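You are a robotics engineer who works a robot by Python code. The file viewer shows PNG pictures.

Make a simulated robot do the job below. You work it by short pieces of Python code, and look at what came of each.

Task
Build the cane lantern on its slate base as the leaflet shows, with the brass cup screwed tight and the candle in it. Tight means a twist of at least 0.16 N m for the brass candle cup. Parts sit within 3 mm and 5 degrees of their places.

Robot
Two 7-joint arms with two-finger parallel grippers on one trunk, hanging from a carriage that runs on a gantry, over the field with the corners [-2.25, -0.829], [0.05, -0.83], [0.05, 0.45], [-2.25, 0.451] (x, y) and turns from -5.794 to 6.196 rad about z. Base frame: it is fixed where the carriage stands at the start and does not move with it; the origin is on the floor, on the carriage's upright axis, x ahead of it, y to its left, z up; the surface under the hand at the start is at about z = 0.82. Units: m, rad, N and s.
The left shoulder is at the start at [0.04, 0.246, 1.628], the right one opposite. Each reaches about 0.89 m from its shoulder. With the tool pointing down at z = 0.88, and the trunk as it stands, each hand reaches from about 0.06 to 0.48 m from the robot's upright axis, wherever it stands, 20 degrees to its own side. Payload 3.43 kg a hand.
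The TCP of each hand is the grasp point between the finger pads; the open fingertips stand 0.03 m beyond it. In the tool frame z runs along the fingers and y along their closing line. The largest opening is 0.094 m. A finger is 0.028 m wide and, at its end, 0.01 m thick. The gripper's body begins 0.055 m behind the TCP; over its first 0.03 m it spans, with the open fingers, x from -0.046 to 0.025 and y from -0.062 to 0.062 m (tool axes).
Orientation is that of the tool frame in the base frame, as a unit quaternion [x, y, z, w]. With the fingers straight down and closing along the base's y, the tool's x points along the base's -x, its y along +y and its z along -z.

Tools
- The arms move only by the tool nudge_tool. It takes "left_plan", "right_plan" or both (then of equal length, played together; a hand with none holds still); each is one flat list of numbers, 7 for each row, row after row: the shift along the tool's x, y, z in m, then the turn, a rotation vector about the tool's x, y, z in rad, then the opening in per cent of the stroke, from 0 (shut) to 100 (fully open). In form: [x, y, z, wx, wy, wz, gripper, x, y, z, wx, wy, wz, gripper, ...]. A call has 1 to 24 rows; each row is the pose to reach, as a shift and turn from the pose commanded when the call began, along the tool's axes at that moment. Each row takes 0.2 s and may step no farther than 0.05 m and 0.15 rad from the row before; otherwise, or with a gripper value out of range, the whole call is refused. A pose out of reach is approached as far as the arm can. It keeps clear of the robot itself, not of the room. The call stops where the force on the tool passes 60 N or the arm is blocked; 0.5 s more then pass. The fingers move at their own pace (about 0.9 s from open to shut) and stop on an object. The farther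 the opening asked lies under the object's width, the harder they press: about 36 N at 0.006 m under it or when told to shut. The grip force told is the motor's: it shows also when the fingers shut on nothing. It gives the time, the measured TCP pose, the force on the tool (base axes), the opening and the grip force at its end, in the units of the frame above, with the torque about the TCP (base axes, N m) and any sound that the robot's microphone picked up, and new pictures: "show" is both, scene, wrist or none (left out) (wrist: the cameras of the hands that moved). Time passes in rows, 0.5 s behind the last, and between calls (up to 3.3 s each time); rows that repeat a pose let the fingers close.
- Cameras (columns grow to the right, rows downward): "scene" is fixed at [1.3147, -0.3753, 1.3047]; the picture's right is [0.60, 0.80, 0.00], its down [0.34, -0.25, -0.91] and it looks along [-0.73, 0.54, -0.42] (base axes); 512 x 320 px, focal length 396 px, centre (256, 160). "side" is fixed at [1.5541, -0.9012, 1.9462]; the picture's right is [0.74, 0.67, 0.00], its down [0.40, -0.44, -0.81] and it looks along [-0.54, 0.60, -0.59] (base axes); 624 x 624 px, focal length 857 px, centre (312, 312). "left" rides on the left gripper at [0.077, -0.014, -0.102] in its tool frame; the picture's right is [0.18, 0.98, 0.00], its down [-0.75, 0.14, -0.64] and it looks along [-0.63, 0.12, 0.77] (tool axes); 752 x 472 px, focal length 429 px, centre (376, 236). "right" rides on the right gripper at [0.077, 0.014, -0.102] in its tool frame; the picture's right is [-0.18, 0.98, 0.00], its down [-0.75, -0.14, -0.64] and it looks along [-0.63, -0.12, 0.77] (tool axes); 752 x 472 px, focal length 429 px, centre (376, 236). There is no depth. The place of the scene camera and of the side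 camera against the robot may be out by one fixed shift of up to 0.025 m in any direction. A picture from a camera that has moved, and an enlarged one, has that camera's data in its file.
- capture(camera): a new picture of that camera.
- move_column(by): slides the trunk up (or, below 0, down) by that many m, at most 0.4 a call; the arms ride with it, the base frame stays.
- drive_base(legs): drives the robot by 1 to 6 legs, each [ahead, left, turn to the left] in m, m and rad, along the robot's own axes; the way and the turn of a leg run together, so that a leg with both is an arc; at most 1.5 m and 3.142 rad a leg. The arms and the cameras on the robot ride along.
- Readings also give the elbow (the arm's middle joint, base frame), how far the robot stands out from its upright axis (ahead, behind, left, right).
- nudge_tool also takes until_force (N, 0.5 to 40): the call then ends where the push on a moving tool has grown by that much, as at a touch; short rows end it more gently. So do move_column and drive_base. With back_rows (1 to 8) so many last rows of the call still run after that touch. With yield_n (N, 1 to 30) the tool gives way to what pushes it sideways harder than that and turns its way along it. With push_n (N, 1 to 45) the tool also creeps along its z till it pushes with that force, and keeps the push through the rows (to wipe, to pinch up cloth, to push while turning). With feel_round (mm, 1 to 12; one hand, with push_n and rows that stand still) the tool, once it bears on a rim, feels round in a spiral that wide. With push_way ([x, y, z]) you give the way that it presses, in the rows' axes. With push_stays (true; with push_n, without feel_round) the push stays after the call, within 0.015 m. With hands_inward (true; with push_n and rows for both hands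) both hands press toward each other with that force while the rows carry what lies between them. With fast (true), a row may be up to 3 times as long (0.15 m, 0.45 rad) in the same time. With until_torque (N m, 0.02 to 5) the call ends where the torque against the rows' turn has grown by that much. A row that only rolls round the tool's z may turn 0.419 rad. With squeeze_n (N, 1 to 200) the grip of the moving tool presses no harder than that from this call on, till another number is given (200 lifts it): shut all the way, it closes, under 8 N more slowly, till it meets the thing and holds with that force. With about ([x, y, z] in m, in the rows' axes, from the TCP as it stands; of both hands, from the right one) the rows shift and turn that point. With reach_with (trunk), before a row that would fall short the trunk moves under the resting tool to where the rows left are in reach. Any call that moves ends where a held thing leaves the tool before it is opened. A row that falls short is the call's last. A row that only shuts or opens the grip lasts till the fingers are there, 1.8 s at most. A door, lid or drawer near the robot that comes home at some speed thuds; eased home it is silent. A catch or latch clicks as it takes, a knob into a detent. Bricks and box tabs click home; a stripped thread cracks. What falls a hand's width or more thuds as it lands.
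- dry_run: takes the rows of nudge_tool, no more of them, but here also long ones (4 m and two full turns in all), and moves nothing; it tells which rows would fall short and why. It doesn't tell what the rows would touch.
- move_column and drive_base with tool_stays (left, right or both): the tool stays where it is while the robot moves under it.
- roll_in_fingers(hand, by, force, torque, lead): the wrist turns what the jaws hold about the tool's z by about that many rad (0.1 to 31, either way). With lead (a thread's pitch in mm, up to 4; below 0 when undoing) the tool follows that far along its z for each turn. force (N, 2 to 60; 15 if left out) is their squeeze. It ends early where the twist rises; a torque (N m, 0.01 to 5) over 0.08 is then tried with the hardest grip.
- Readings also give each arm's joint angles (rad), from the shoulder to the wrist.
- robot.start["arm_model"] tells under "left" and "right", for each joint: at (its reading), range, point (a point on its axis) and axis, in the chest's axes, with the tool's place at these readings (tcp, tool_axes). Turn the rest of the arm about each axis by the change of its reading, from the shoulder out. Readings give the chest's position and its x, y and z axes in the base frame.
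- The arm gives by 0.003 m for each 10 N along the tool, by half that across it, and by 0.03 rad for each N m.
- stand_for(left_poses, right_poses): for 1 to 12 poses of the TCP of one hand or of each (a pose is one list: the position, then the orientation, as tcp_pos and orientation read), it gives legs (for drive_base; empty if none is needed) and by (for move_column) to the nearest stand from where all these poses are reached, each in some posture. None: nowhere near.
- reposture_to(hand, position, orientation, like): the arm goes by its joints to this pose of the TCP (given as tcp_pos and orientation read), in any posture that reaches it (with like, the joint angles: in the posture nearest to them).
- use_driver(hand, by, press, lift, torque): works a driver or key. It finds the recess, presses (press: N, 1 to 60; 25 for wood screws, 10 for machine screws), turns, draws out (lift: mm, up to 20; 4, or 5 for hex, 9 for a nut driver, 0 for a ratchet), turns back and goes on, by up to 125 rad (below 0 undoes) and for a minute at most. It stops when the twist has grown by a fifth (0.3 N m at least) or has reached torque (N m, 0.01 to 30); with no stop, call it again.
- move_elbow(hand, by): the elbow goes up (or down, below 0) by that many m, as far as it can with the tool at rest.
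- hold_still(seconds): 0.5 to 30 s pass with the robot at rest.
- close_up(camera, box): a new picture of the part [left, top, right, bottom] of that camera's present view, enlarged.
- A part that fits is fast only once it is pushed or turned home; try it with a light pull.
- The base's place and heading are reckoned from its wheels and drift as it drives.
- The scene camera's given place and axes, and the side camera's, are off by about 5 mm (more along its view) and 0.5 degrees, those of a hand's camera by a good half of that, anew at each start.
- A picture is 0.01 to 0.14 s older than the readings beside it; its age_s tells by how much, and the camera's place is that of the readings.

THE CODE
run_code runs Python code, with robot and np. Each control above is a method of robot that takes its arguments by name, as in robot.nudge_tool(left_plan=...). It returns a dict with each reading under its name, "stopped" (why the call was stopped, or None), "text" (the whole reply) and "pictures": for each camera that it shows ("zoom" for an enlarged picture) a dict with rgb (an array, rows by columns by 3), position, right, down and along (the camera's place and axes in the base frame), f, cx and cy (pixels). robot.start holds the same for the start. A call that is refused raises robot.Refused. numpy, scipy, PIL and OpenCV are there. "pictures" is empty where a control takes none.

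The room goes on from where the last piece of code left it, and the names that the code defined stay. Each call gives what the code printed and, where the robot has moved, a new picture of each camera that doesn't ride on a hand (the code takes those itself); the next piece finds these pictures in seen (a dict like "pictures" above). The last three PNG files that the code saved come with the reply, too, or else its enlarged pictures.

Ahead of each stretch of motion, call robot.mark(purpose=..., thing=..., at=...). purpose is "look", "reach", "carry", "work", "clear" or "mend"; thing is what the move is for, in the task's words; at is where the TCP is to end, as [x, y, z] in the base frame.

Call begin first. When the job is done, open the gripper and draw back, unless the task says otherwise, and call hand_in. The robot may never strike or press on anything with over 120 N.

Request:
begin()

```text
The code runs in /workdir/runs/start0.
time: 0.0
left_tcp_pos: [0.5312, 0.3444, 1.1713]
left_orientation: [0.0, 1.0, 0.001, 0.0]
left_force: [0.7, -0.2, -0.4]
left_moment: [0.02, 0.02, -0.02]
left_opening: 0.0941
left_gripper_force: 0.2
left_joint angles: [0.351, 0.028, 0.309, 1.426, -0.382, -1.784, 0.075]
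left_elbow: [0.1826, 0.2655, 1.3197]
right_tcp_pos: [0.5369, -0.1048, 1.1067]
right_orientation: [0.0, 1.0, 0.0, 0.0]
right_force: [0.4, 0.1, 0.5]
right_moment: [-0.01, 0.02, 0.01]
right_opening: 0.0943
right_gripper_force: 0.1
right_joint angles: [0.368, -0.103, -0.26, 1.197, -0.002, -1.58, 0.281]
right_elbow: [0.1901, -0.2019, 1.3244]
trunk travel left (down, up): [-0.781, 0.0]
robot x, y, heading: [0.0017, -0.0023, -0.002]
stands out: [0.584, 0.094, 0.408, 0.309]
chest position: [0.0006, -0.0001, 1.6289]
chest axes: [[1.0, 0.0, 0.0], [0.0, 1.0, 0.0], [0.0, 0.0, 1.0]]
at 0 s; pictures: scene, side
```

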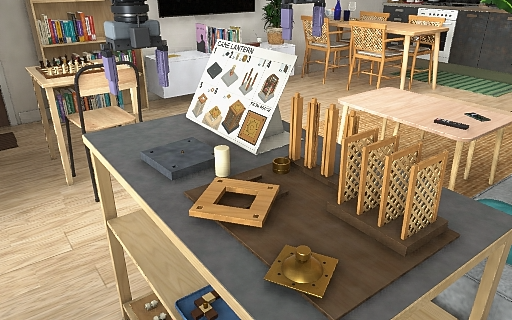

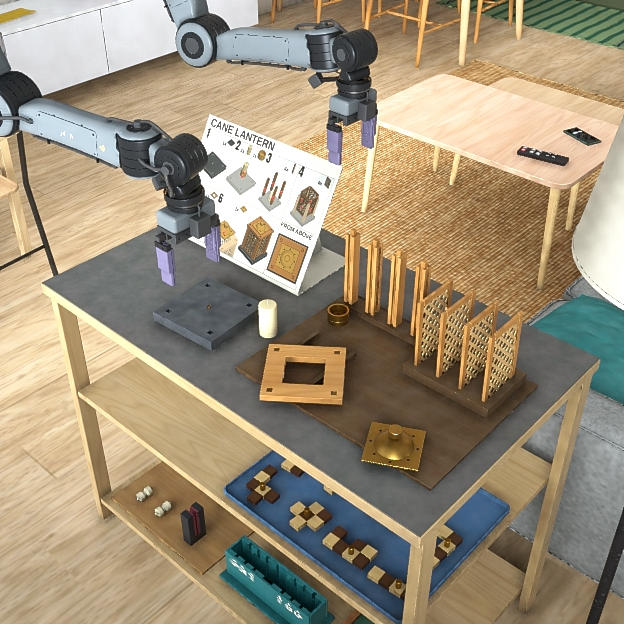

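```python
from PIL import Image
import cv2
def save(p,name):
    Image.fromarray(p['rgb'] if isinstance(p,dict) else p).save(name)
print(robot.start.keys())
print({k:{kk:vv for kk,vv in v.items() if kk!='rgb'} for k,v in robot.start['pictures'].items()})
r=robot.close_up(camera='scene',box=[180,35,300,160]); print(r['text']); save(r['pictures']['zoom'],'a.png')
r=robot.close_up(camera='side',box=[180,105,350,300]); save(r['pictures']['zoom'],'b.png')
print({kk:vv for kk,vv in r['pictures']['zoom'].items() if kk!='rgb'}, r['pictures']['zoom']['rgb'].shape)
print(robot.start['arm_model'])
```

```text
dict_keys(['stopped', 'text', 'time', 'left_tcp_pos', 'left_orientation', 'left_force', 'left_moment', 'left_opening', 'left_gripper_force', 'left_joint angles', 'left_elbow', 'right_tcp_pos', 'right_orientation', 'right_force', 'right_moment', 'right_opening', 'right_gripper_force', 'right_joint angles', 'right_elbow', 'trunk travel left (down, up)', 'robot x, y, heading', 'stands out', 'chest position', 'chest axes', 'pictures', 'arm_model'])
{'scene': {'position': array([ 1.3147, -0.3753,  1.3047]), 'right': array([0.5953, 0.8035, 0.    ]), 'down': array([ 0.3383, -0.2507, -0.907 ]), 'along': array([-0.7288,  0.54  , -0.4211]), 'f': 395.7, 'cx': 256.0, 'cy': 160.0, 'age_s': 0.025}, 'right': {'position': array([ 0.4597, -0.0887,  1.2089]), 'right': array([ 1.855e-01,  9.826e-01, -5.000e-04]), 'down': array([ 0.7533, -0.1418,  0.6422]), 'along': array([ 0.631 , -0.1195, -0.7666]), 'f': 429.2, 'cx': 376.0, 'cy': 236.0, 'age_s': 0.021}, 'left': {'position': array([0.4518, 0.3317, 1.2731]), 'right': array([-0.1845,  0.9829,  0.    ]), 'down': array([0.7543, 0.1416, 0.6412]), 'along': array([ 0.6302,  0.1183, -0.7674]), 'f': 429.2, 'cx': 376.0, 'cy': 236.0, 'age_s': 0.015}, 'side':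 {'position': array([ 1.5541, -0.9012,  1.9462]), 'right': array([0.7389, 0.6738, 0.    ]), 'down': array([ 0.3992, -0.4377, -0.8057]), 'along': array([-0.5429,  0.5953, -0.5924]), 'f': 857.2, 'cx': 312.0, 'cy': 312.0, 'age_s': 0.026}}
2.56 times; it has an f, cx and cy of its own
{'position': array([ 1.5541, -0.9012,  1.9462]), 'right': array([0.7389, 0.6738, 0.    ]), 'down': array([ 0.3992, -0.4377, -0.8057]), 'along': array([-0.5429,  0.5953, -0.5924]), 'f': 2743.1, 'cx': 462.4, 'cy': 662.4, 'age_s': 0.026} (624, 624, 3)
{'left': {'at': [0.35046, 0.02862, 0.30927, 1.42558, -0.38293, -1.78373, 0.07453], 'range': [[-1.15192, 2.96706], [-0.40143, 2.56563], [-2.56563, 2.56563], [0.03491, 2.51327], [-1.46608, 1.46608], [-2.00713, 2.00713], [-3.00197, 3.00197]], 'point': [[0.04, 0.1732, 0.0], [0.04, 0.2462, 0.0], [0.0749, 0.2491, -0.0954], [0.1842, 0.2654, -0.3076], [0.4545, 0.3513, -0.2827], [0.5307, 0.3456, -0.2662], [0.5307, 0.3456, -0.3212]], 'axis': [[0.0, -1.0, 0.0], [0.9392, 0.0, 0.3433], [-0.3432, -0.0287, 0.9388], [0.2952, -0.9522, 0.0788], [-0.2106, 0.0156, 0.9774], [-0.0743, -0.9972, 0.0], [0.0001, -0.0001, 1.0]], 'slides': [False, False, False, False, False, False, False], 'tcp': [0.5307, 0.3456, -0.4562], 'tool_axes': [[-1.0, -0.0002, 0.0001], [-0.0002, 1.0, 0.0001], [-0.0001, 0.0001, -1.0]]}, 'right': {'at': [0.36844, -0.1028, -0.25953, 1.19695, -0.00227, -1.579, 0.281], 'range': [[-1.15192, 2.96706], [-0.40143, 2.56563], [-2.56563, 2.56563], [0.03491, 2.51327], [-1.46608, 1.46608], [-2.00713, 2.00713], [-3.00197, 3.00197]], 'point': [[0.04, -0.1732, 0.0], [0.04, -0.2462, 0.0], [0.0764, -0.2358, -0.0943], [0.1893, -0.2035, -0.3027], [0.4617, -0.1255, -0.3317], [0.5367, -0.1039, -0.3311], [0.5367, -0.1039, -0.3861]], 'axis': [[0.0, -1.0, 0.0], [-0.9329, 0.0, -0.3602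], [0.3583, 0.1025, -0.928], [0.2751, -0.9614, 0.0], [0.0078, 0.0023, -1.0], [0.2773, -0.9608, 0.0], [-0.0001, 0.0, -1.0]], 'slides': [False, False, False, False, False, False, False], 'tcp': [0.5367, -0.1039, -0.5211], 'tool_axes': [[-1.0, 0.0, 0.0001], [0.0, 1.0, 0.0], [-0.0001, 0.0, -1.0]]}}
at 0 s; pictures: a.png, b.png
```

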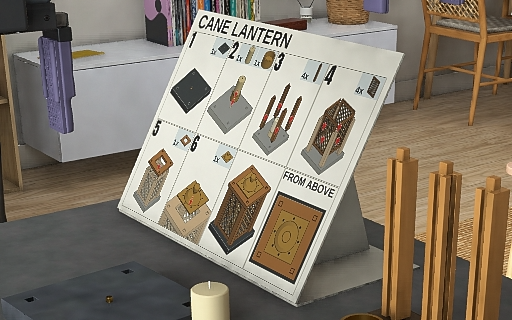

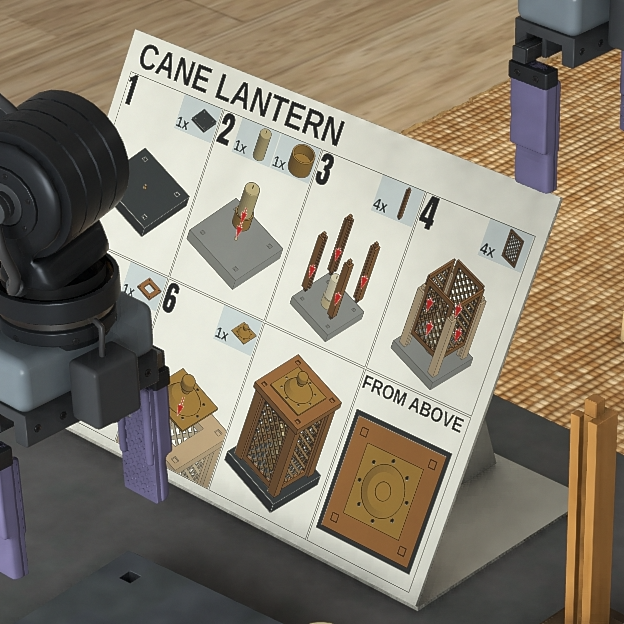

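```python
r=robot.close_up(camera='side',box=[220,135,300,215]); save(r['pictures']['zoom'],'a.png')
r=robot.close_up(camera='side',box=[270,165,340,235]); save(r['pictures']['zoom'],'b.png')
r=robot.close_up(camera='side',box=[215,195,315,295]); save(r['pictures']['zoom'],'c.png')
```

```text
at 0 s; pictures: a.png, b.png, c.png
```

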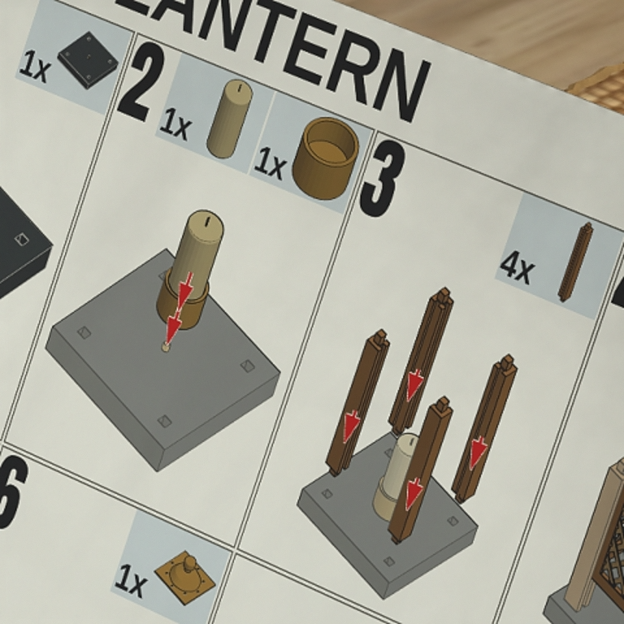

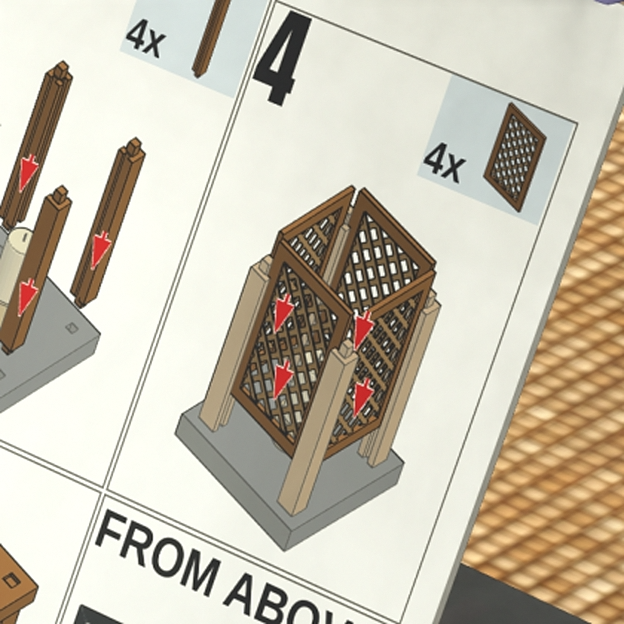

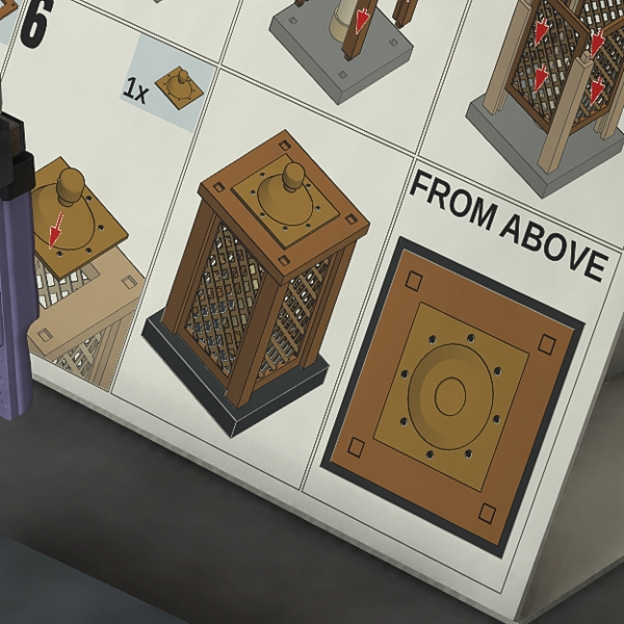

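```python
r=robot.capture(camera='left'); save(r['pictures']['left'],'a.png')
r=robot.capture(camera='right'); save(r['pictures']['right'],'b.png')
r=robot.close_up(camera='scene',box=[180,85,260,145]); save(r['pictures']['zoom'],'c.png')
```

```text
at 0 s; pictures: a.png, b.png, c.png
```

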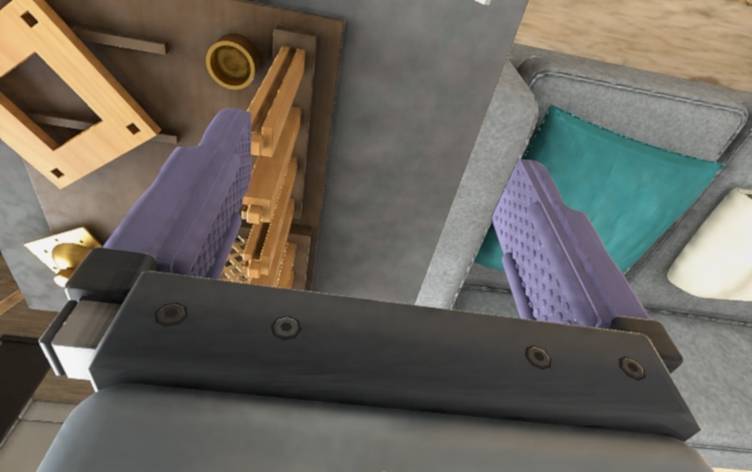

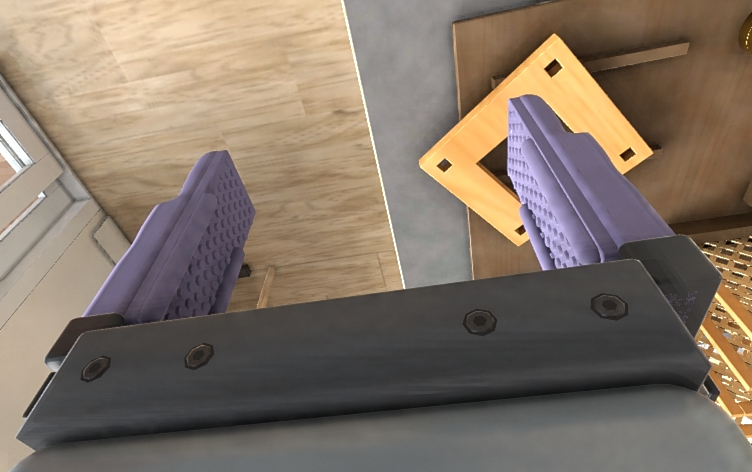

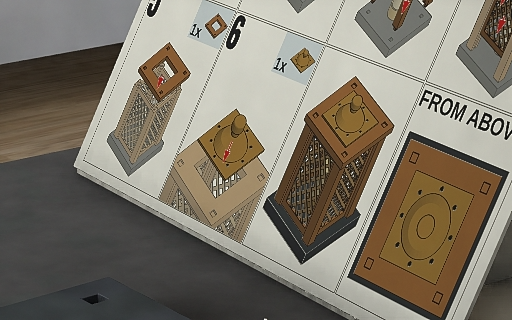

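```python
Z={}
def zoom(cam,box,name,key=None):
    r=robot.close_up(camera=cam,box=box); p=r['pictures']['zoom']; save(p,name); Z[key or name]=p; return p
zoom('side',[145,260,285,360],'a.png','side_base')
zoom('side',[320,215,450,345],'b.png','side_posts')
zoom('side',[395,270,545,420],'c.png','side_panels')
```

```text
at 0 s; pictures: a.png, b.png, c.png
```

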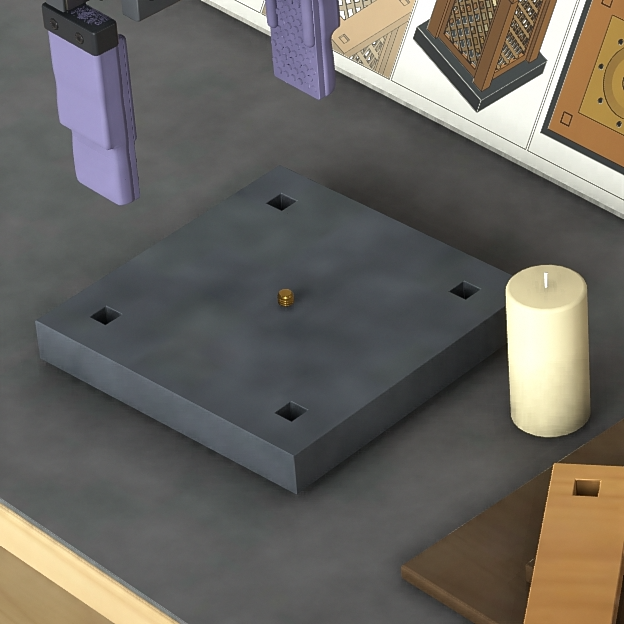

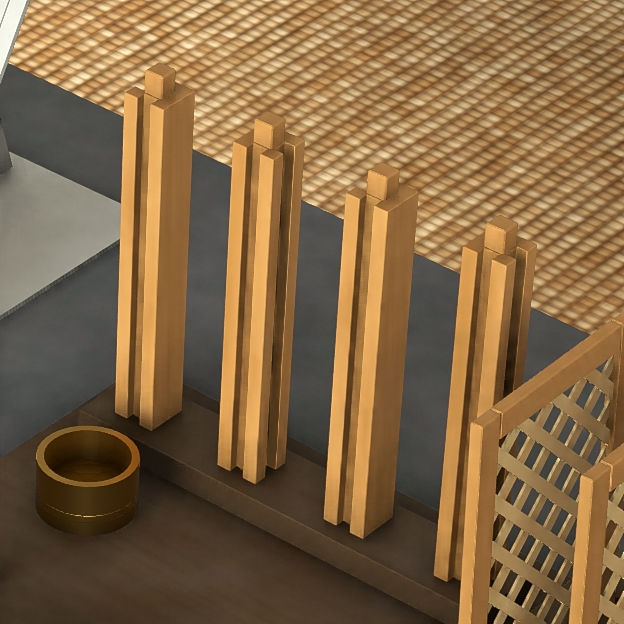

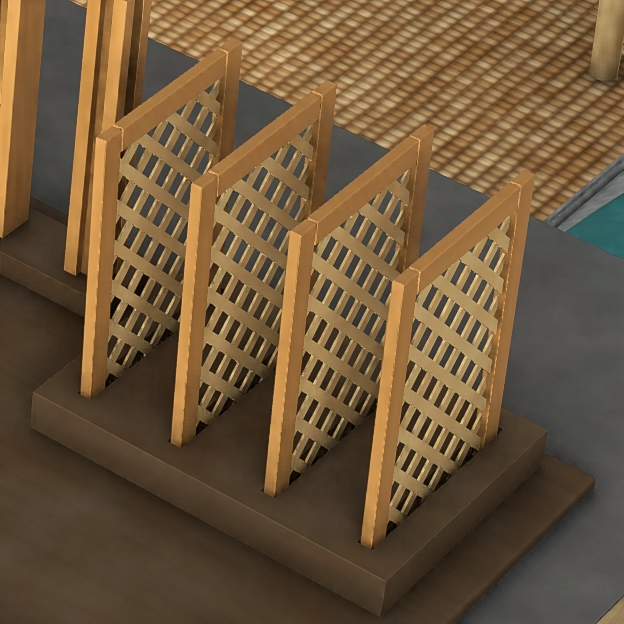

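```python
zoom('scene',[130,125,240,190],'a.png','scene_base')
zoom('scene',[262,88,382,188],'b.png','scene_posts')
zoom('scene',[320,120,460,260],'c.png','scene_panels')
```

```text
at 0 s; pictures: a.png, b.png, c.png
```

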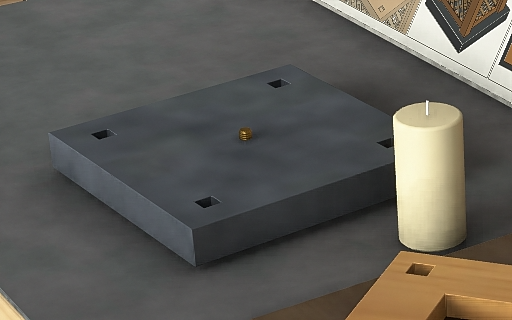

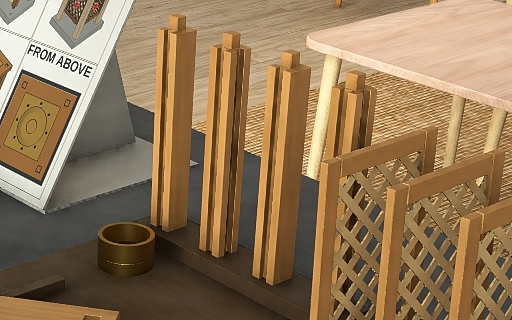

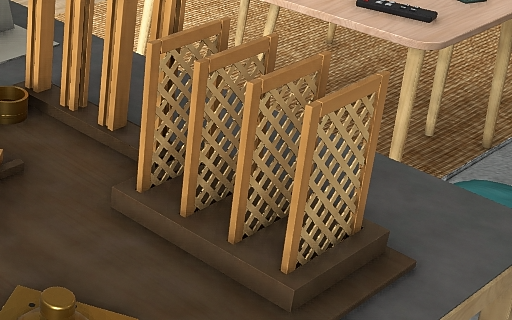

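```python
zoom('side',[230,315,360,425],'a.png','side_frame')
zoom('side',[350,405,440,485],'b.png','side_lid')
zoom('scene',[255,230,350,305],'c.png','scene_lid')
```

```text
at 0 s; pictures: a.png, b.png, c.png
```

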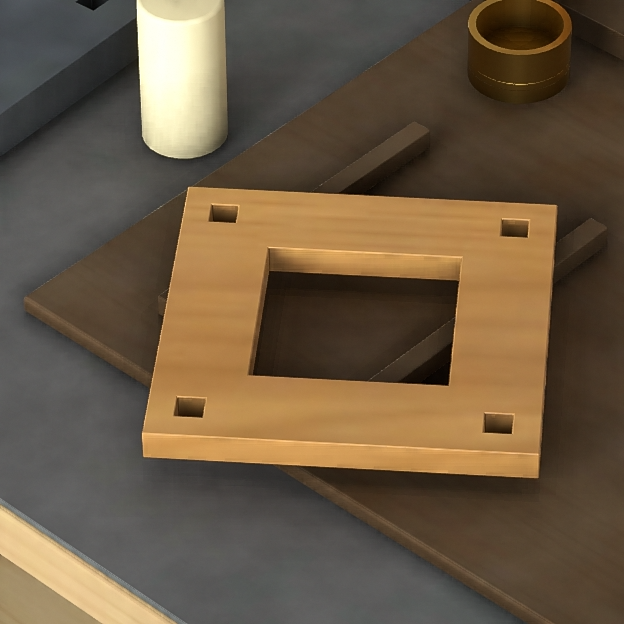

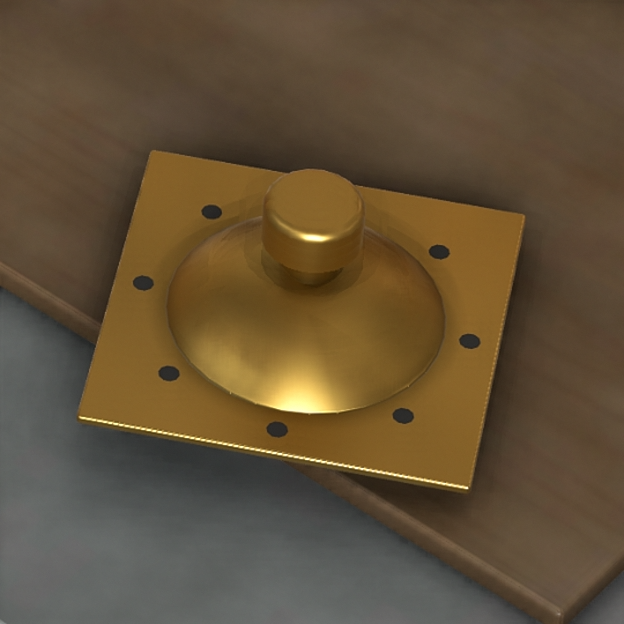

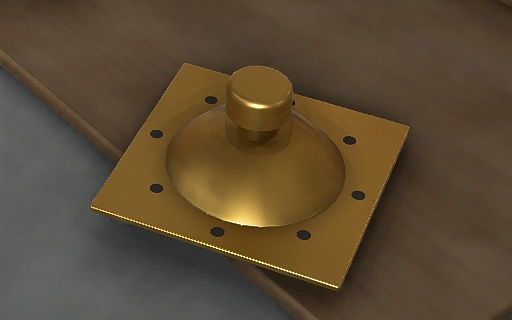

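```python
zoom('scene',[180,165,290,235],'a.png','scene_frame')
zoom('left',[190,20,330,160],'b.png','left_posts')
zoom('left',[200,110,340,290],'c.png','left_posts2')
```

```text
at 0 s; pictures: a.png, b.png, c.png
```

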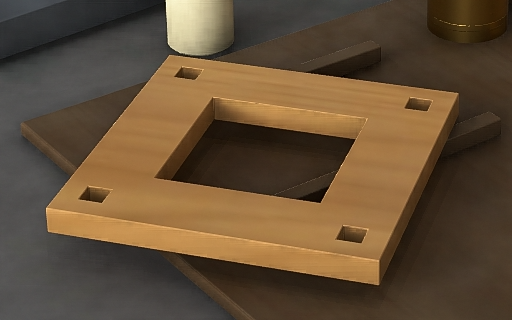

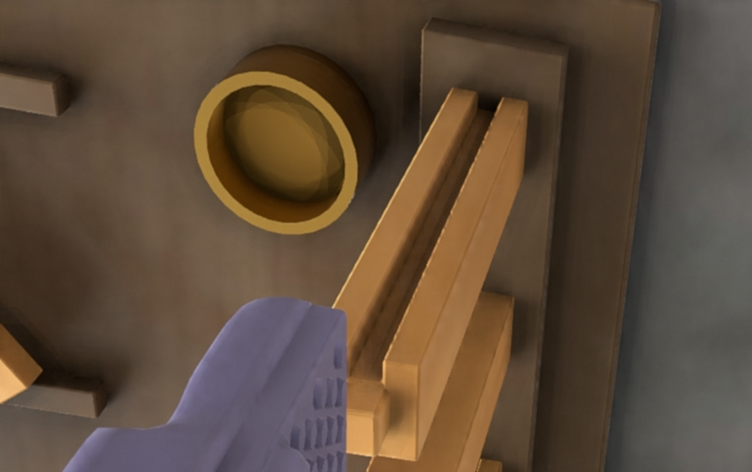

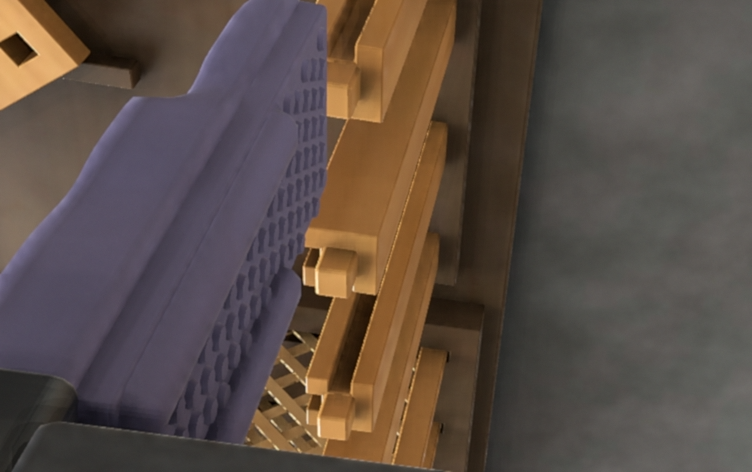

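```python
def ray(p,u,v):
    d=np.array(p['along'])+np.array(p['right'])*(u-p['cx'])/p['f']+np.array(p['down'])*(v-p['cy'])/p['f']
    return np.array(p['position'],float), d/np.linalg.norm(d)
def tri(*obs):
    A=np.zeros((3,3));b=np.zeros(3);R=[]
    for p,u,v in obs:
        o,d=ray(p,u,v);M=np.eye(3)-np.outer(d,d);A+=M;b+=M@o;R.append((o,M))
    X=np.linalg.solve(A,b)
    return X,[round(float(np.linalg.norm(M@(X-o)))*1000,1) for o,M in R]
def onz(p,u,v,z):
    o,d=ray(p,u,v);return o+d*(z-o[2])/d[2]
def proj(p,X):
    d=np.array(X)-p['position'];w=d@p['along']
    return np.array([p['cx']+p['f']*(d@p['right'])/w,p['cy']+p['f']*(d@p['down'])/w])
np.set_printoptions(precision=4,suppress=True,linewidth=150)
s,c=Z['side_base'],Z['scene_base']
pts={'stud top':((285.5,293),(245.5,130)),'hole -x-y':((105.5,315),(103,133)),'hole +x-y':((290.5,411),(207,202)),'hole -x+y':((281.5,202),(278,84)),
'c -x-y':((36,321),(48,133)),'c +x-y':((295,454),(192,229)),'c +x-y bot':((297,494),(196,267)),'c -x+y':((279,165),(291,64)),'wick':((546,273),(427,101)),'candle top':((546,288),(427,116))}
for k,(a,b) in pts.items(): print(k,*tri((s,*a),(c,*b)))
s,c=Z['side_posts'],Z['scene_posts']
for k,(a,b) in {'p1':((160,68),(177,16)),'p2':((269,118),(231,34)),'p3':((383,171),(290,53)),'p4':((501,221),(356,73)),'cup':((87.5,455),(126,233.5))}.items(): print(k,*tri((s,*a),(c,*b)))
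s,c=Z['side_frame'],Z['scene_frame']
for k,(a,b) in {'f1':((189,187),(169,55)),'f2':((557,205),(459,93)),'f3':((540,453),(380,260)),'f4':((143,433),(46,208)),'f3b':((538,477),(379,284)),'h1':((224,213),(188,73)),'h2':((514,228),(418,104)),'h3':((498,423),(351,234)),'h4':((190,407),(95,194))}.items(): print(k,*tri((s,*a),(c,*b)))
s,c=Z['side_lid'],Z['scene_lid']
for k,(a,b) in {'l1':((152,150),(185,63)),'l2':((525,214),(409,126)),'l3':((468,487),(339,287)),'l4':((78,416),(90,207)),'knob':((313,202),(260,84))}.items(): print(k,*tri((s,*a),(c,*b)))
s,c=Z['side_panels'],Z['scene_panels']
for k,(a,b) in {'pn1 near':((105,136),(153,42)),'pn1 far':((232,45),(224,19)),'pn2 near':((201,182),(200,63)),'pn2 far':((326,85),(272,35)),'pn3n':((300,229),(252,83)),'pn3f':((425,129),(324,54)),'pn4n':((402,279),(312,105)),'pn4f':((524,175),(383,73)),'rack c':((385,581),(294,289)),'rack cb':((383,616),(292,312))}.items(): print(k,*tri((s,*a),(c,*b)))
```

```text
stud top [0.3761 0.0622 0.8589] [3.0, 3.0]
hole -x-y [ 0.3205 -0.0051  0.8548] [2.9, 2.9]
hole +x-y [0.442  0.0047 0.8532] [2.5, 2.5]
hole -x+y [0.311  0.1181 0.8539] [3.0, 3.0]
c -x-y [ 0.2991 -0.031   0.8543] [2.6, 2.6]
c +x-y [ 0.4683 -0.0166  0.8536] [2.1, 2.1]
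c +x-y bot [ 0.4667 -0.0161  0.8292] [2.4, 2.4]
c -x+y [0.2841 0.1412 0.8533] [3.7, 3.7]
wick [0.5122 0.1074 0.9125] [3.1, 3.1]
candle top [0.5115 0.1076 0.9033] [2.9, 2.9]
p1 [0.5886 0.2888 1.0357] [3.4, 3.4]
p2 [0.6488 0.2892 1.0351] [3.5, 3.5]
p3 [0.7114 0.2868 1.0361] [3.5, 3.5]
p4 [0.7708 0.2884 1.0364] [3.7, 3.7]
cup [0.5982 0.2346 0.864 ] [3.6, 3.6]
f1 [0.5659 0.0556 0.8584] [2.6, 2.6]
f2 [0.6898 0.1528 0.858 ] [3.3, 3.3]
f3 [0.7831 0.0319 0.8546] [2.4, 2.4]
f4 [ 0.6608 -0.0673  0.8568] [2.0, 2.0]
f3b [0.7823 0.0321 0.8413] [2.4, 2.4]
h1 [0.589  0.0531 0.8581] [2.6, 2.6]
h2 [0.686  0.1292 0.8576] [3.1, 3.1]
h3 [0.76   0.0331 0.8556] [2.3, 2.3]
h4 [ 0.6636 -0.0435  0.8568] [2.2, 2.2]
l1 [0.8515 0.0369 0.8373] [2.4, 2.4]
l2 [0.941  0.0846 0.8377] [2.7, 2.7]
l3 [0.9799 0.007  0.8225] [1.8, 1.8]
l4 [ 0.8975 -0.0508  0.8344] [1.3, 1.3]
knob [0.9196 0.0164 0.8773] [2.6, 2.6]
pn1 near [0.8274 0.2022 1.0098] [3.9, 3.9]
pn1 far [0.829  0.2978 1.0112] [3.3, 3.3]
pn2 near [0.8775 0.2054 1.0067] [3.3, 3.3]
pn2 far [0.8799 0.2996 1.0111] [3.2, 3.2]
pn3n [0.9312 0.2028 1.009 ] [3.1, 3.1]
pn3f [0.9314 0.3012 1.0099] [2.6, 2.6]
pn4n [0.9868 0.1973 1.0132] [3.6, 3.6]
pn4f [0.9858 0.2963 1.0133] [3.3, 3.3]
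rack c [1.0148 0.1714 0.8748] [3.5, 3.5]
rack cb [1.0144 0.1758 0.8505] [3.6, 3.6]
at 0 s; pictures: none, as the robot has not moved
```

```python
from scipy.spatial.transform import Rotation as Rot
S0=robot.start['pictures']['side'];C0=robot.start['pictures']['scene']
for k,(u,v) in {'t1':(42,285),'t2':(420,538),'t3':(599,362)}.items(): print(k,onz(S0,u,v,0.828))
for k,(a,b) in {'leaf top l':((208,114),(197,51)),'leaf top r':((341,167),(295,55)),'leaf bot r':((298,294),(255,154))}.items(): print(k,*tri((S0,*a),(C0,*b)))
def Rdown(yaw):
    # yaw: turn about base z from start attitude (tool x = -X, tool y=+Y)
    return Rot.from_euler('z',yaw).as_matrix()@np.diag([-1.,1,-1])
def pose(p,R): return list(map(float,p))+list(map(float,Rot.from_matrix(R).as_quat()))
d=np.radians
tests={'cup':[pose([0.598,0.2346,0.87],Rdown(d(90))),pose([0.376,0.062,0.9],Rdown(0))],
'posts':[pose([0.59,0.288,1.02],Rdown(0)),pose([0.77,0.288,1.02],Rdown(0)),pose([0.32,0.0,1.05],Rdown(0)),pose([0.44,0.12,1.05],Rdown(0))],
'panel1':[pose([0.83,0.25,1.0],Rdown(d(-90)))],'panel4':[pose([0.987,0.25,1.0],Rdown(d(-90)))],
'panel4b':[pose([0.987,0.25,1.0],Rdown(d(90)))],
'lid':[pose([0.92,0.016,0.88],Rdown(0))],
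'all':[pose([0.987,0.25,1.0],Rdown(d(-90))),pose([0.92,0.016,0.88],Rdown(0)),pose([0.376,0.062,1.1],Rdown(0)),pose([0.32,0.062,1.22],Rdown(-90)),pose([0.32,0.062,1.02],Rdown(-90))]}
for k,v in tests.items():
    for h in ('left','right'):
        try:
            r=robot.stand_for(**{h+'_poses':v}); print(k,h,r['text'])
        except Exception as e: print(k,h,'ERR',e)
```

```text
t1 [-0.0003 -0.1186  0.828 ]
t2 [ 1.0754 -0.1165  0.828 ]
t3 [1.078  0.4898 0.828 ]
leaf top l [0.0544 0.3346 1.0885] [37.0, 37.0]
leaf top r [0.4738 0.38   1.1044] [2.8, 2.8]
leaf bot r [0.4634 0.25   0.8324] [1.9, 1.9]
cup left legs: []
by: -0.5
cup right legs: [[0.0498, 0.15, 0.0], [0.0, 0.0, 0.524]]
by: -0.3
posts left legs: [[0.0498, 0.15, 0.0], [0.0, 0.0, -1.047]]
by: -0.2
posts right legs: [[0.0498, 0.225, 0.0], [0.0, 0.0, 1.047]]
by: -0.1
panel1 left legs: [[0.0498, 0.075, 0.0], [0.0, 0.0, -1.047]]
by: -0.4
panel1 right legs: [[0.0498, 0.225, 0.0], [0.0, 0.0, 1.047]]
by: -0.4
panel4 left legs: None
by: None
panel4 right legs: None
by: None
panel4b left legs: None
by: None
panel4b right legs: None
by: None
lid left legs: [[0.0498, 0.0, 0.0], [0.0, 0.0, -1.047]]
by: -0.5
lid right legs: [[0.0498, 0.075, 0.0], [0.0, 0.0, 1.047]]
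by: -0.5
all left legs: None
by: None
all right legs: None
by: None
at 0 s; pictures: scene, side
```

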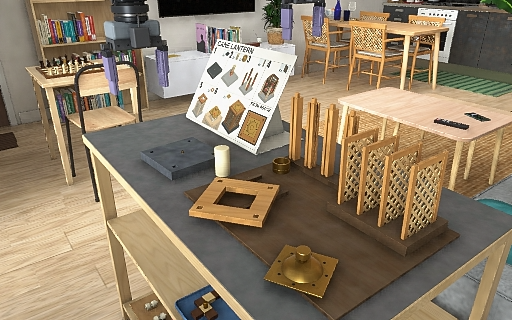

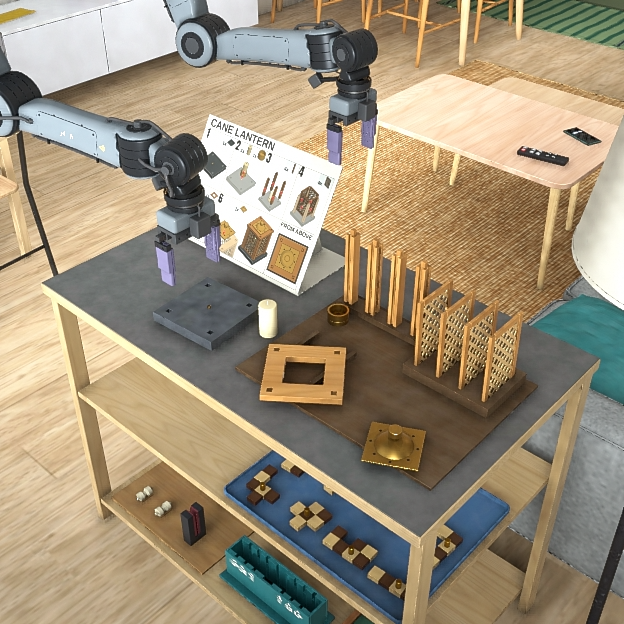

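```python
zoom('left',[0,0,200,200],'a.png','left_frame')
zoom('right',[410,20,670,260],'b.png','right_frame')
zoom('left',[0,200,140,310],'c.png','left_lid')
```

```text
at 0 s; pictures: a.png, b.png, c.png
```

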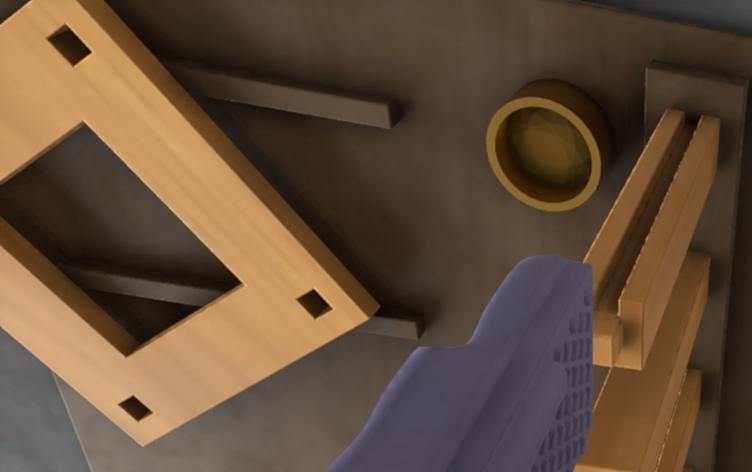

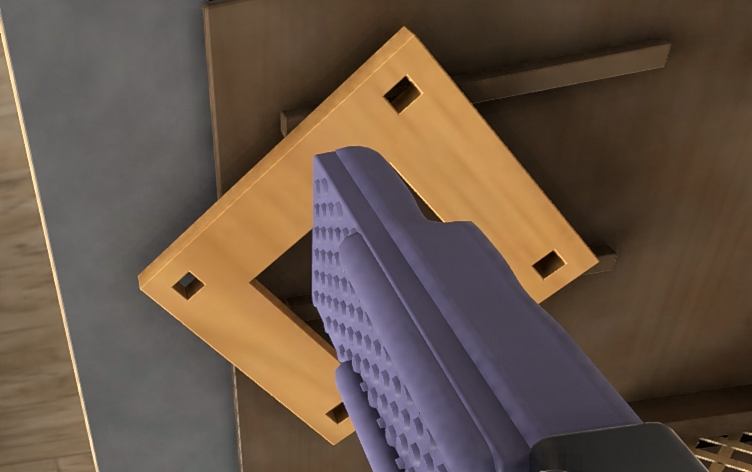

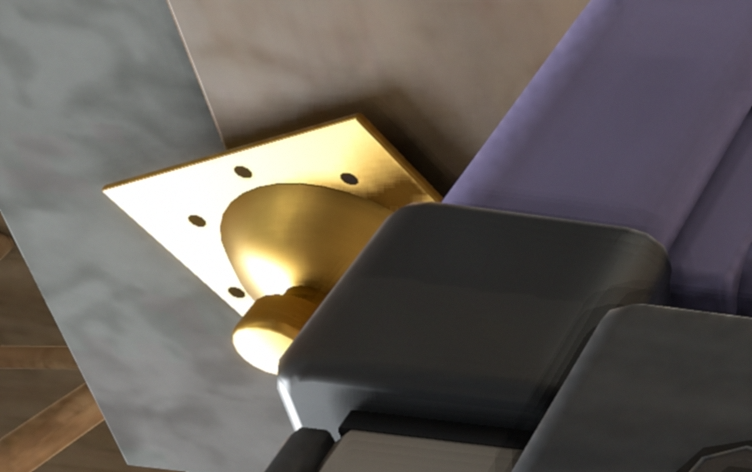

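```python
zoom('side',[145,205,249,309],'a.png','side_rf')
zoom('side',[300,75,404,179],'b.png','side_lf')
zoom('scene',[85,35,185,100],'c.png','scene_rf')
```

```text
at 0 s; pictures: a.png, b.png, c.png
```

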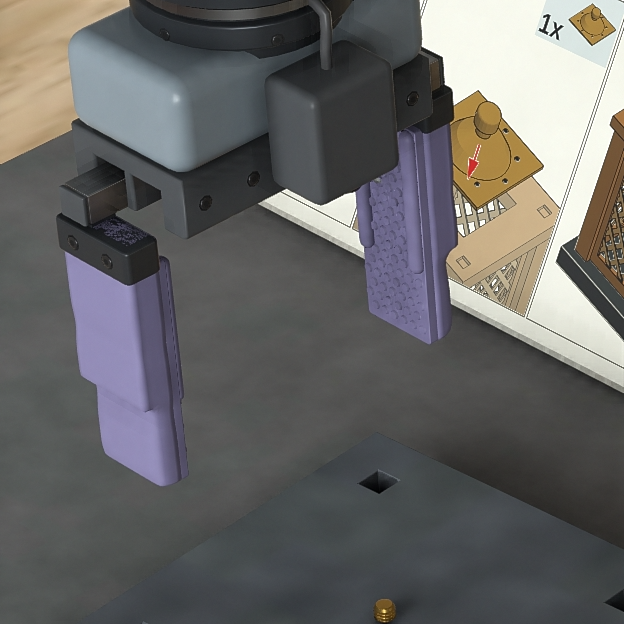

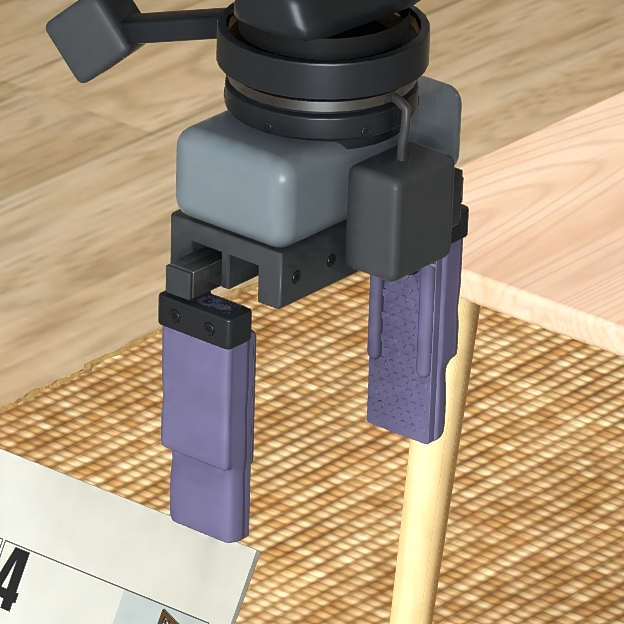

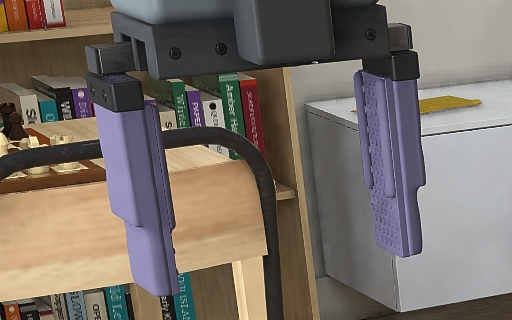

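```python
zoom('scene',[260,0,345,53],'a.png','scene_lf')
zoom('left',[170,80,590,260],'b.png','left_f')
zoom('right',[170,70,590,260],'c.png','right_f')
def tool(r,h): return np.array(r[h+'_tcp_pos']),Rot.from_quat(r[h+'_orientation']).as_matrix()
for h,keys in (('left',['side_lf','scene_lf','left_f']),('right',['side_rf','scene_rf','right_f'])):
    p,R=tool(robot.start,h)
    for k in keys:
        print(k,[(sx,sy,proj(Z[k],p+R@np.array([sx*0.014,sy*0.047,0.03])).round(1).tolist()) for sx in(-1,1) for sy in (-1,1)])
print(repr(robot.start['left_tcp_pos']),repr(robot.start['left_orientation']))
```

```text
side_lf [(-1, -1, [256.0, 597.0]), (-1, 1, [431.8, 504.2]), (1, -1, [193.7, 571.3]), (1, 1, [370.0, 480.2])]
scene_lf [(-1, -1, [173.9, 290.1]), (-1, 1, [336.7, 268.6]), (1, -1, [130.7, 281.4]), (1, 1, [292.5, 260.7])]
left_f [(-1, -1, [118.2, 260.8]), (-1, 1, [559.8, 328.7]), (1, -1, [114.9, 131.6]), (1, 1, [608.9, 217.0])]
side_rf [(-1, -1, [194.8, 546.6]), (-1, 1, [432.3, 414.5]), (1, -1, [132.9, 509.7]), (1, 1, [370.4, 380.3])]
scene_rf [(-1, -1, [158.8, 344.3]), (-1, 1, [380.0, 305.3]), (1, -1, [135.7, 328.0]), (1, 1, [352.9, 291.0])]
right_f [(-1, -1, [160.9, 329.6]), (-1, 1, [603.2, 261.2]), (1, -1, [109.4, 216.7]), (1, 1, [604.3, 130.2])]
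[0.5312, 0.3444, 1.1713] [0.0, 1.0, 0.001, 0.0]
at 0 s; pictures: a.png, b.png, c.png
```

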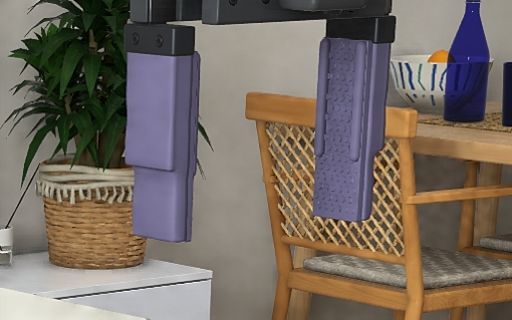

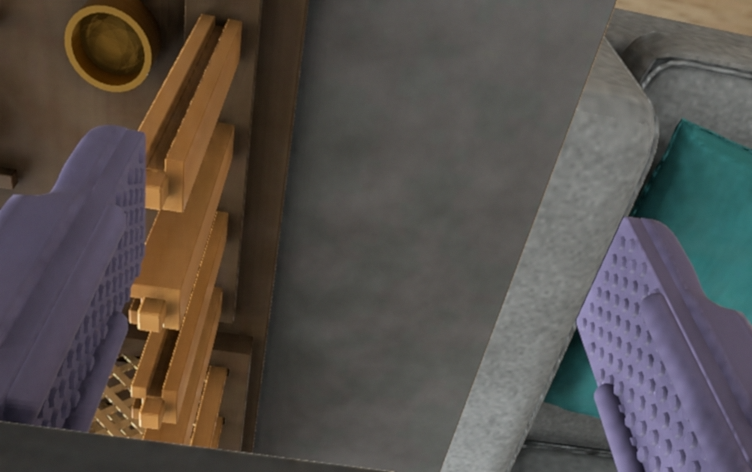

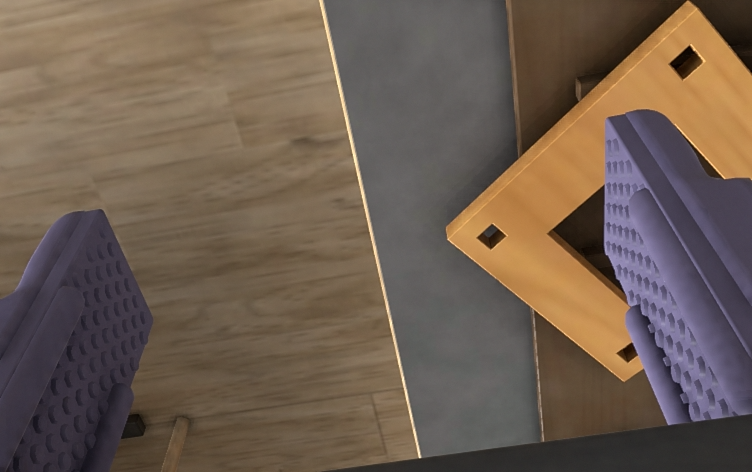

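```python
from scipy.optimize import least_squares
CAMS=['side','scene','left','right']
CAL={c:np.zeros(6) for c in CAMS}; CAL['shift']=np.zeros(3)
def camname(key): return key.split('_')[0]
def corr(p,cam,cal=None):
    cal=cal or CAL
    R=np.stack([p['right'],p['down'],p['along']],1)
    U,_,Vt=np.linalg.svd(R);R=U@Vt
    c=cal[cam]
    pos=np.array(p['position'])+R@c[:3]+(cal['shift'] if cam in('side','scene') else 0)
    R2=R@Rot.from_rotvec(c[3:]).as_matrix()
    q=dict(p);q.update(position=pos,right=R2[:,0],down=R2[:,1],along=R2[:,2]);return q
def C(key): return corr(Z[key],camname(key))
OBS=[] # key, point name, u, v, sigma px
KNOWN={}
def add(key,d,sig=1.5):
    for n,(u,v) in d.items(): OBS.append((key,n,u,v,sig))
add('side_base',{'stud':(285.5,293),'bh--':(105.5,315),'bh+-':(290.5,411),'bh-+':(281.5,202),'bc--':(36,321),'bc+-':(295,454),'bc+-b':(297,494),'wick':(546,273),'candle':(546,288)})
add('scene_base',{'stud':(245.5,130),'bh--':(103,133),'bh+-':(207,202),'bh-+':(278,84),'bc--':(48,133),'bc+-':(192,229),'bc+-b':(196,267),'wick':(427,101),'candle':(427,116)})
add('side_posts',{'p1':(160,68),'p2':(269,118),'p3':(383,171),'p4':(501,221),'cup':(87.5,455)})
add('scene_posts',{'p1':(177,16),'p2':(231,34),'p3':(290,53),'p4':(356,73),'cup':(126,233.5)})
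add('side_frame',{'f1':(189,187),'f2':(557,205),'f3':(540,453),'f4':(143,433),'f3b':(538,477),'h1':(224,213),'h2':(514,228),'h3':(498,423),'h4':(190,407),'i1':(269,247),'i2':(462,257),'i3':(448,385),'i4':(249,376)})
add('scene_frame',{'f1':(169,55),'f2':(459,93),'f3':(380,260),'f4':(46,208),'f3b':(379,284),'h1':(188,73),'h2':(418,104),'h3':(351,234),'h4':(95,194),'i1':(212,97),'i2':(367,118),'i3':(322,203),'i4':(155,178)})
add('side_lid',{'l1':(152,150),'l2':(525,214),'l3':(468,487),'l4':(78,416),'knob':(313,202)},2)
add('scene_lid',{'l1':(185,63),'l2':(409,126),'l3':(339,287),'l4':(90,207),'knob':(260,84)},2)
add('left_frame',{'h1':(69.5,45),'h2':(314.5,303),'h3':(135,408),'f3':(143,446),'i1':(83,122),'i2':(243,285),'i3':(127,357),'cup':(544,153)})
add('right_frame',{'h1':(402.5,94),'h2':(548,264),'h4':(188,286),'f2':(599,261),'f3':(334,445),'f4':(140,288),'i4':(249,281)})
add('left_lid',{'l4':(104,189),'l1':(356,118)},3)
add('side_panels',{'pn1n':(105,136),'pn1f':(232,45),'pn2n':(201,182),'pn2f':(326,85),'pn3n':(300,229),'pn3f':(425,129),'pn4n':(402,279),'pn4f':(524,175),'rack':(385,581),'rackb':(383,616)},2)
add('scene_panels',{'pn1n':(153,42),'pn1f':(224,19),'pn2n':(200,63),'pn2f':(272,35),'pn3n':(252,83),'pn3f':(324,54),'pn4n':(312,105),'pn4f':(383,73),'rack':(294,289),'rackb':(292,312)},2)
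for h in('left','right'):
    p,R=tool(robot.start,h)
    for sx in(-1,1):
        for sy in(-1,1): KNOWN[f'{h}{sx}{sy}']=p+R@np.array([sx*0.014,sy*0.047,0.03])
add('side_lf',{'left11':(367,421),'left-11':(429,444),'left-1-1':(249,538)},3)
add('side_rf',{'right11':(369,311),'right-11':(431,346),'right-1-1':(188,479)},3)
add('scene_lf',{'left11':(313,214),'left-11':(359,222),'left-1-1':(191,242)},3)
add('scene_rf',{'right11':(377,246),'right-11':(403,258),'right-1-1':(177,295)},3)
add('left_f',{'left1-1':(144,131),'left-1-1':(146,262),'left11':(625,217),'left-11':(577,321)},4)
add('right_f',{'right1-1':(103,208),'right-1-1':(154,318),'right11':(606,117),'right-11':(605,250)},4)
PT={}
def BA(verbose=True):
    global CAL
    names=sorted({o[1] for o in OBS if o[1] not in KNOWN})
    names=[n for n in names if sum(o[1]==n for o in OBS)>=2]
    obs=[o for o in OBS if o[1] in names or o[1] in KNOWN]
    X0=[tri(*[(C(k),u,v) for k,n2,u,v,s in obs if n2==n])[0] for n in names]
    x0=np.concatenate([CAL[c] for c in CAMS]+[CAL['shift']]+X0)
    keys=sorted({o[0] for o in obs})
    def un(x):
        cal={c:x[6*i:6*i+6] for i,c in enumerate(CAMS)};cal['shift']=x[24:27]
        P={n:x[27+3*i:30+3*i] for i,n in enumerate(names)};P.update(KNOWN);return cal,P
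    def f(x):
        cal,P=un(x);cs={k:corr(Z[k],camname(k),cal) for k in keys}
        r=[(proj(cs[k],P[n])-(u,v))/s for k,n,u,v,s in obs]
        for c in CAMS:
            sg=np.array([.004,.004,.008,.006,.006,.006])*(1 if c in('side','scene') else 0.6)
            r.append(cal[c]/sg)
        r.append(cal['shift']/0.015)
        return np.concatenate(r)
    sol=least_squares(f,x0,x_scale=0.001,loss='soft_l1',f_scale=2)
    CAL,P=un(sol.x);PT.update(P)
    res=f(sol.x)[:2*len(obs)].reshape(-1,2)
    if verbose:
        print({k:(v*1000).round(1).tolist() for k,v in CAL.items()})
        print('rms',res.std(),[(o[0],o[1],(r*o[4]).round(1).tolist()) for o,r in zip(obs,res) if np.abs(r).max()>1.5])
    return P
P=BA()
for n,v in P.items(): print(n,v)
```

```text
{'side': [1.3, 0.4, 0.4, -0.6, 1.2, 0.4], 'scene': [-1.6, 0.7, 0.1, -1.3, -2.8, 0.9], 'left': [-3.8, 0.9, -4.1, -1.7, -3.1, -2.7], 'right': [-0.0, 1.9, 1.5, 0.3, 3.4, 1.6], 'shift': [5.3, -9.6, -16.1]}
rms 0.3368137169487562 [('scene_rf', 'right-1-1', [4.7, -0.5])]
bc+- [ 0.4878 -0.0352  0.8462]
bc+-b [ 0.4868 -0.0351  0.8225]
bc-- [ 0.3198 -0.0489  0.8461]
bh+- [ 0.4616 -0.0141  0.8456]
bh-+ [0.3312 0.0983 0.8454]
bh-- [ 0.341  -0.0234  0.8465]
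candle [0.5288 0.0884 0.8939]
cup [0.6137 0.214  0.8546]
f1 [0.5845 0.0356 0.8512]
f2 [0.7061 0.1317 0.8502]
f3 [0.8013 0.0095 0.8506]
f3b [0.8011 0.0093 0.8382]
f4 [ 0.6793 -0.0861  0.8509]
h1 [0.6074 0.0332 0.8507]
h2 [0.703  0.1079 0.8504]
h3 [0.7778 0.0117 0.8506]
h4 [ 0.6824 -0.063   0.8511]
i1 [0.637  0.0296 0.8511]
i2 [0.6998 0.0784 0.851 ]
i3 [0.7485 0.0159 0.8503]
i4 [ 0.6858 -0.0334  0.8503]
knob [ 0.9376 -0.0084  0.8761]
l1 [0.8713 0.0115 0.8373]
l2 [0.9586 0.0578 0.8377]
l3 [ 1.0041 -0.0278  0.8356]
l4 [ 0.9178 -0.0754  0.8367]
p1 [0.5997 0.273  1.0213]
p2 [0.6589 0.274  1.0202]
p3 [0.7204 0.2724 1.0208]
p4 [0.7786 0.2752 1.0203]
pn1f [0.8358 0.2862 0.9944]
pn1n [0.8359 0.1878 0.9948]
pn2f [0.8856 0.2898 0.9933]
pn2n [0.8851 0.1925 0.9909]
pn3f [0.9361 0.2938 0.9908]
pn3n [0.9376 0.1919 0.9919]
pn4f [0.989  0.2913 0.9925]
pn4n [0.9913 0.1892 0.9943]
rack [1.0187 0.1645 0.8542]
rackb [1.0182 0.1692 0.8294]
stud [0.3958 0.043  0.8506]
wick [0.5293 0.0883 0.9028]
left-1-1 [0.5452 0.2975 1.1412]
left-11 [0.5452 0.3915 1.1414]
left1-1 [0.5172 0.2975 1.1412]
left11 [0.5172 0.3915 1.1414]
right-1-1 [ 0.5509 -0.1518  1.0767]
right-11 [ 0.5509 -0.0578  1.0767]
right1-1 [ 0.5229 -0.1518  1.0767]
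right11 [ 0.5229 -0.0578  1.0767]
at 0 s; pictures: none, as the robot has not moved
```

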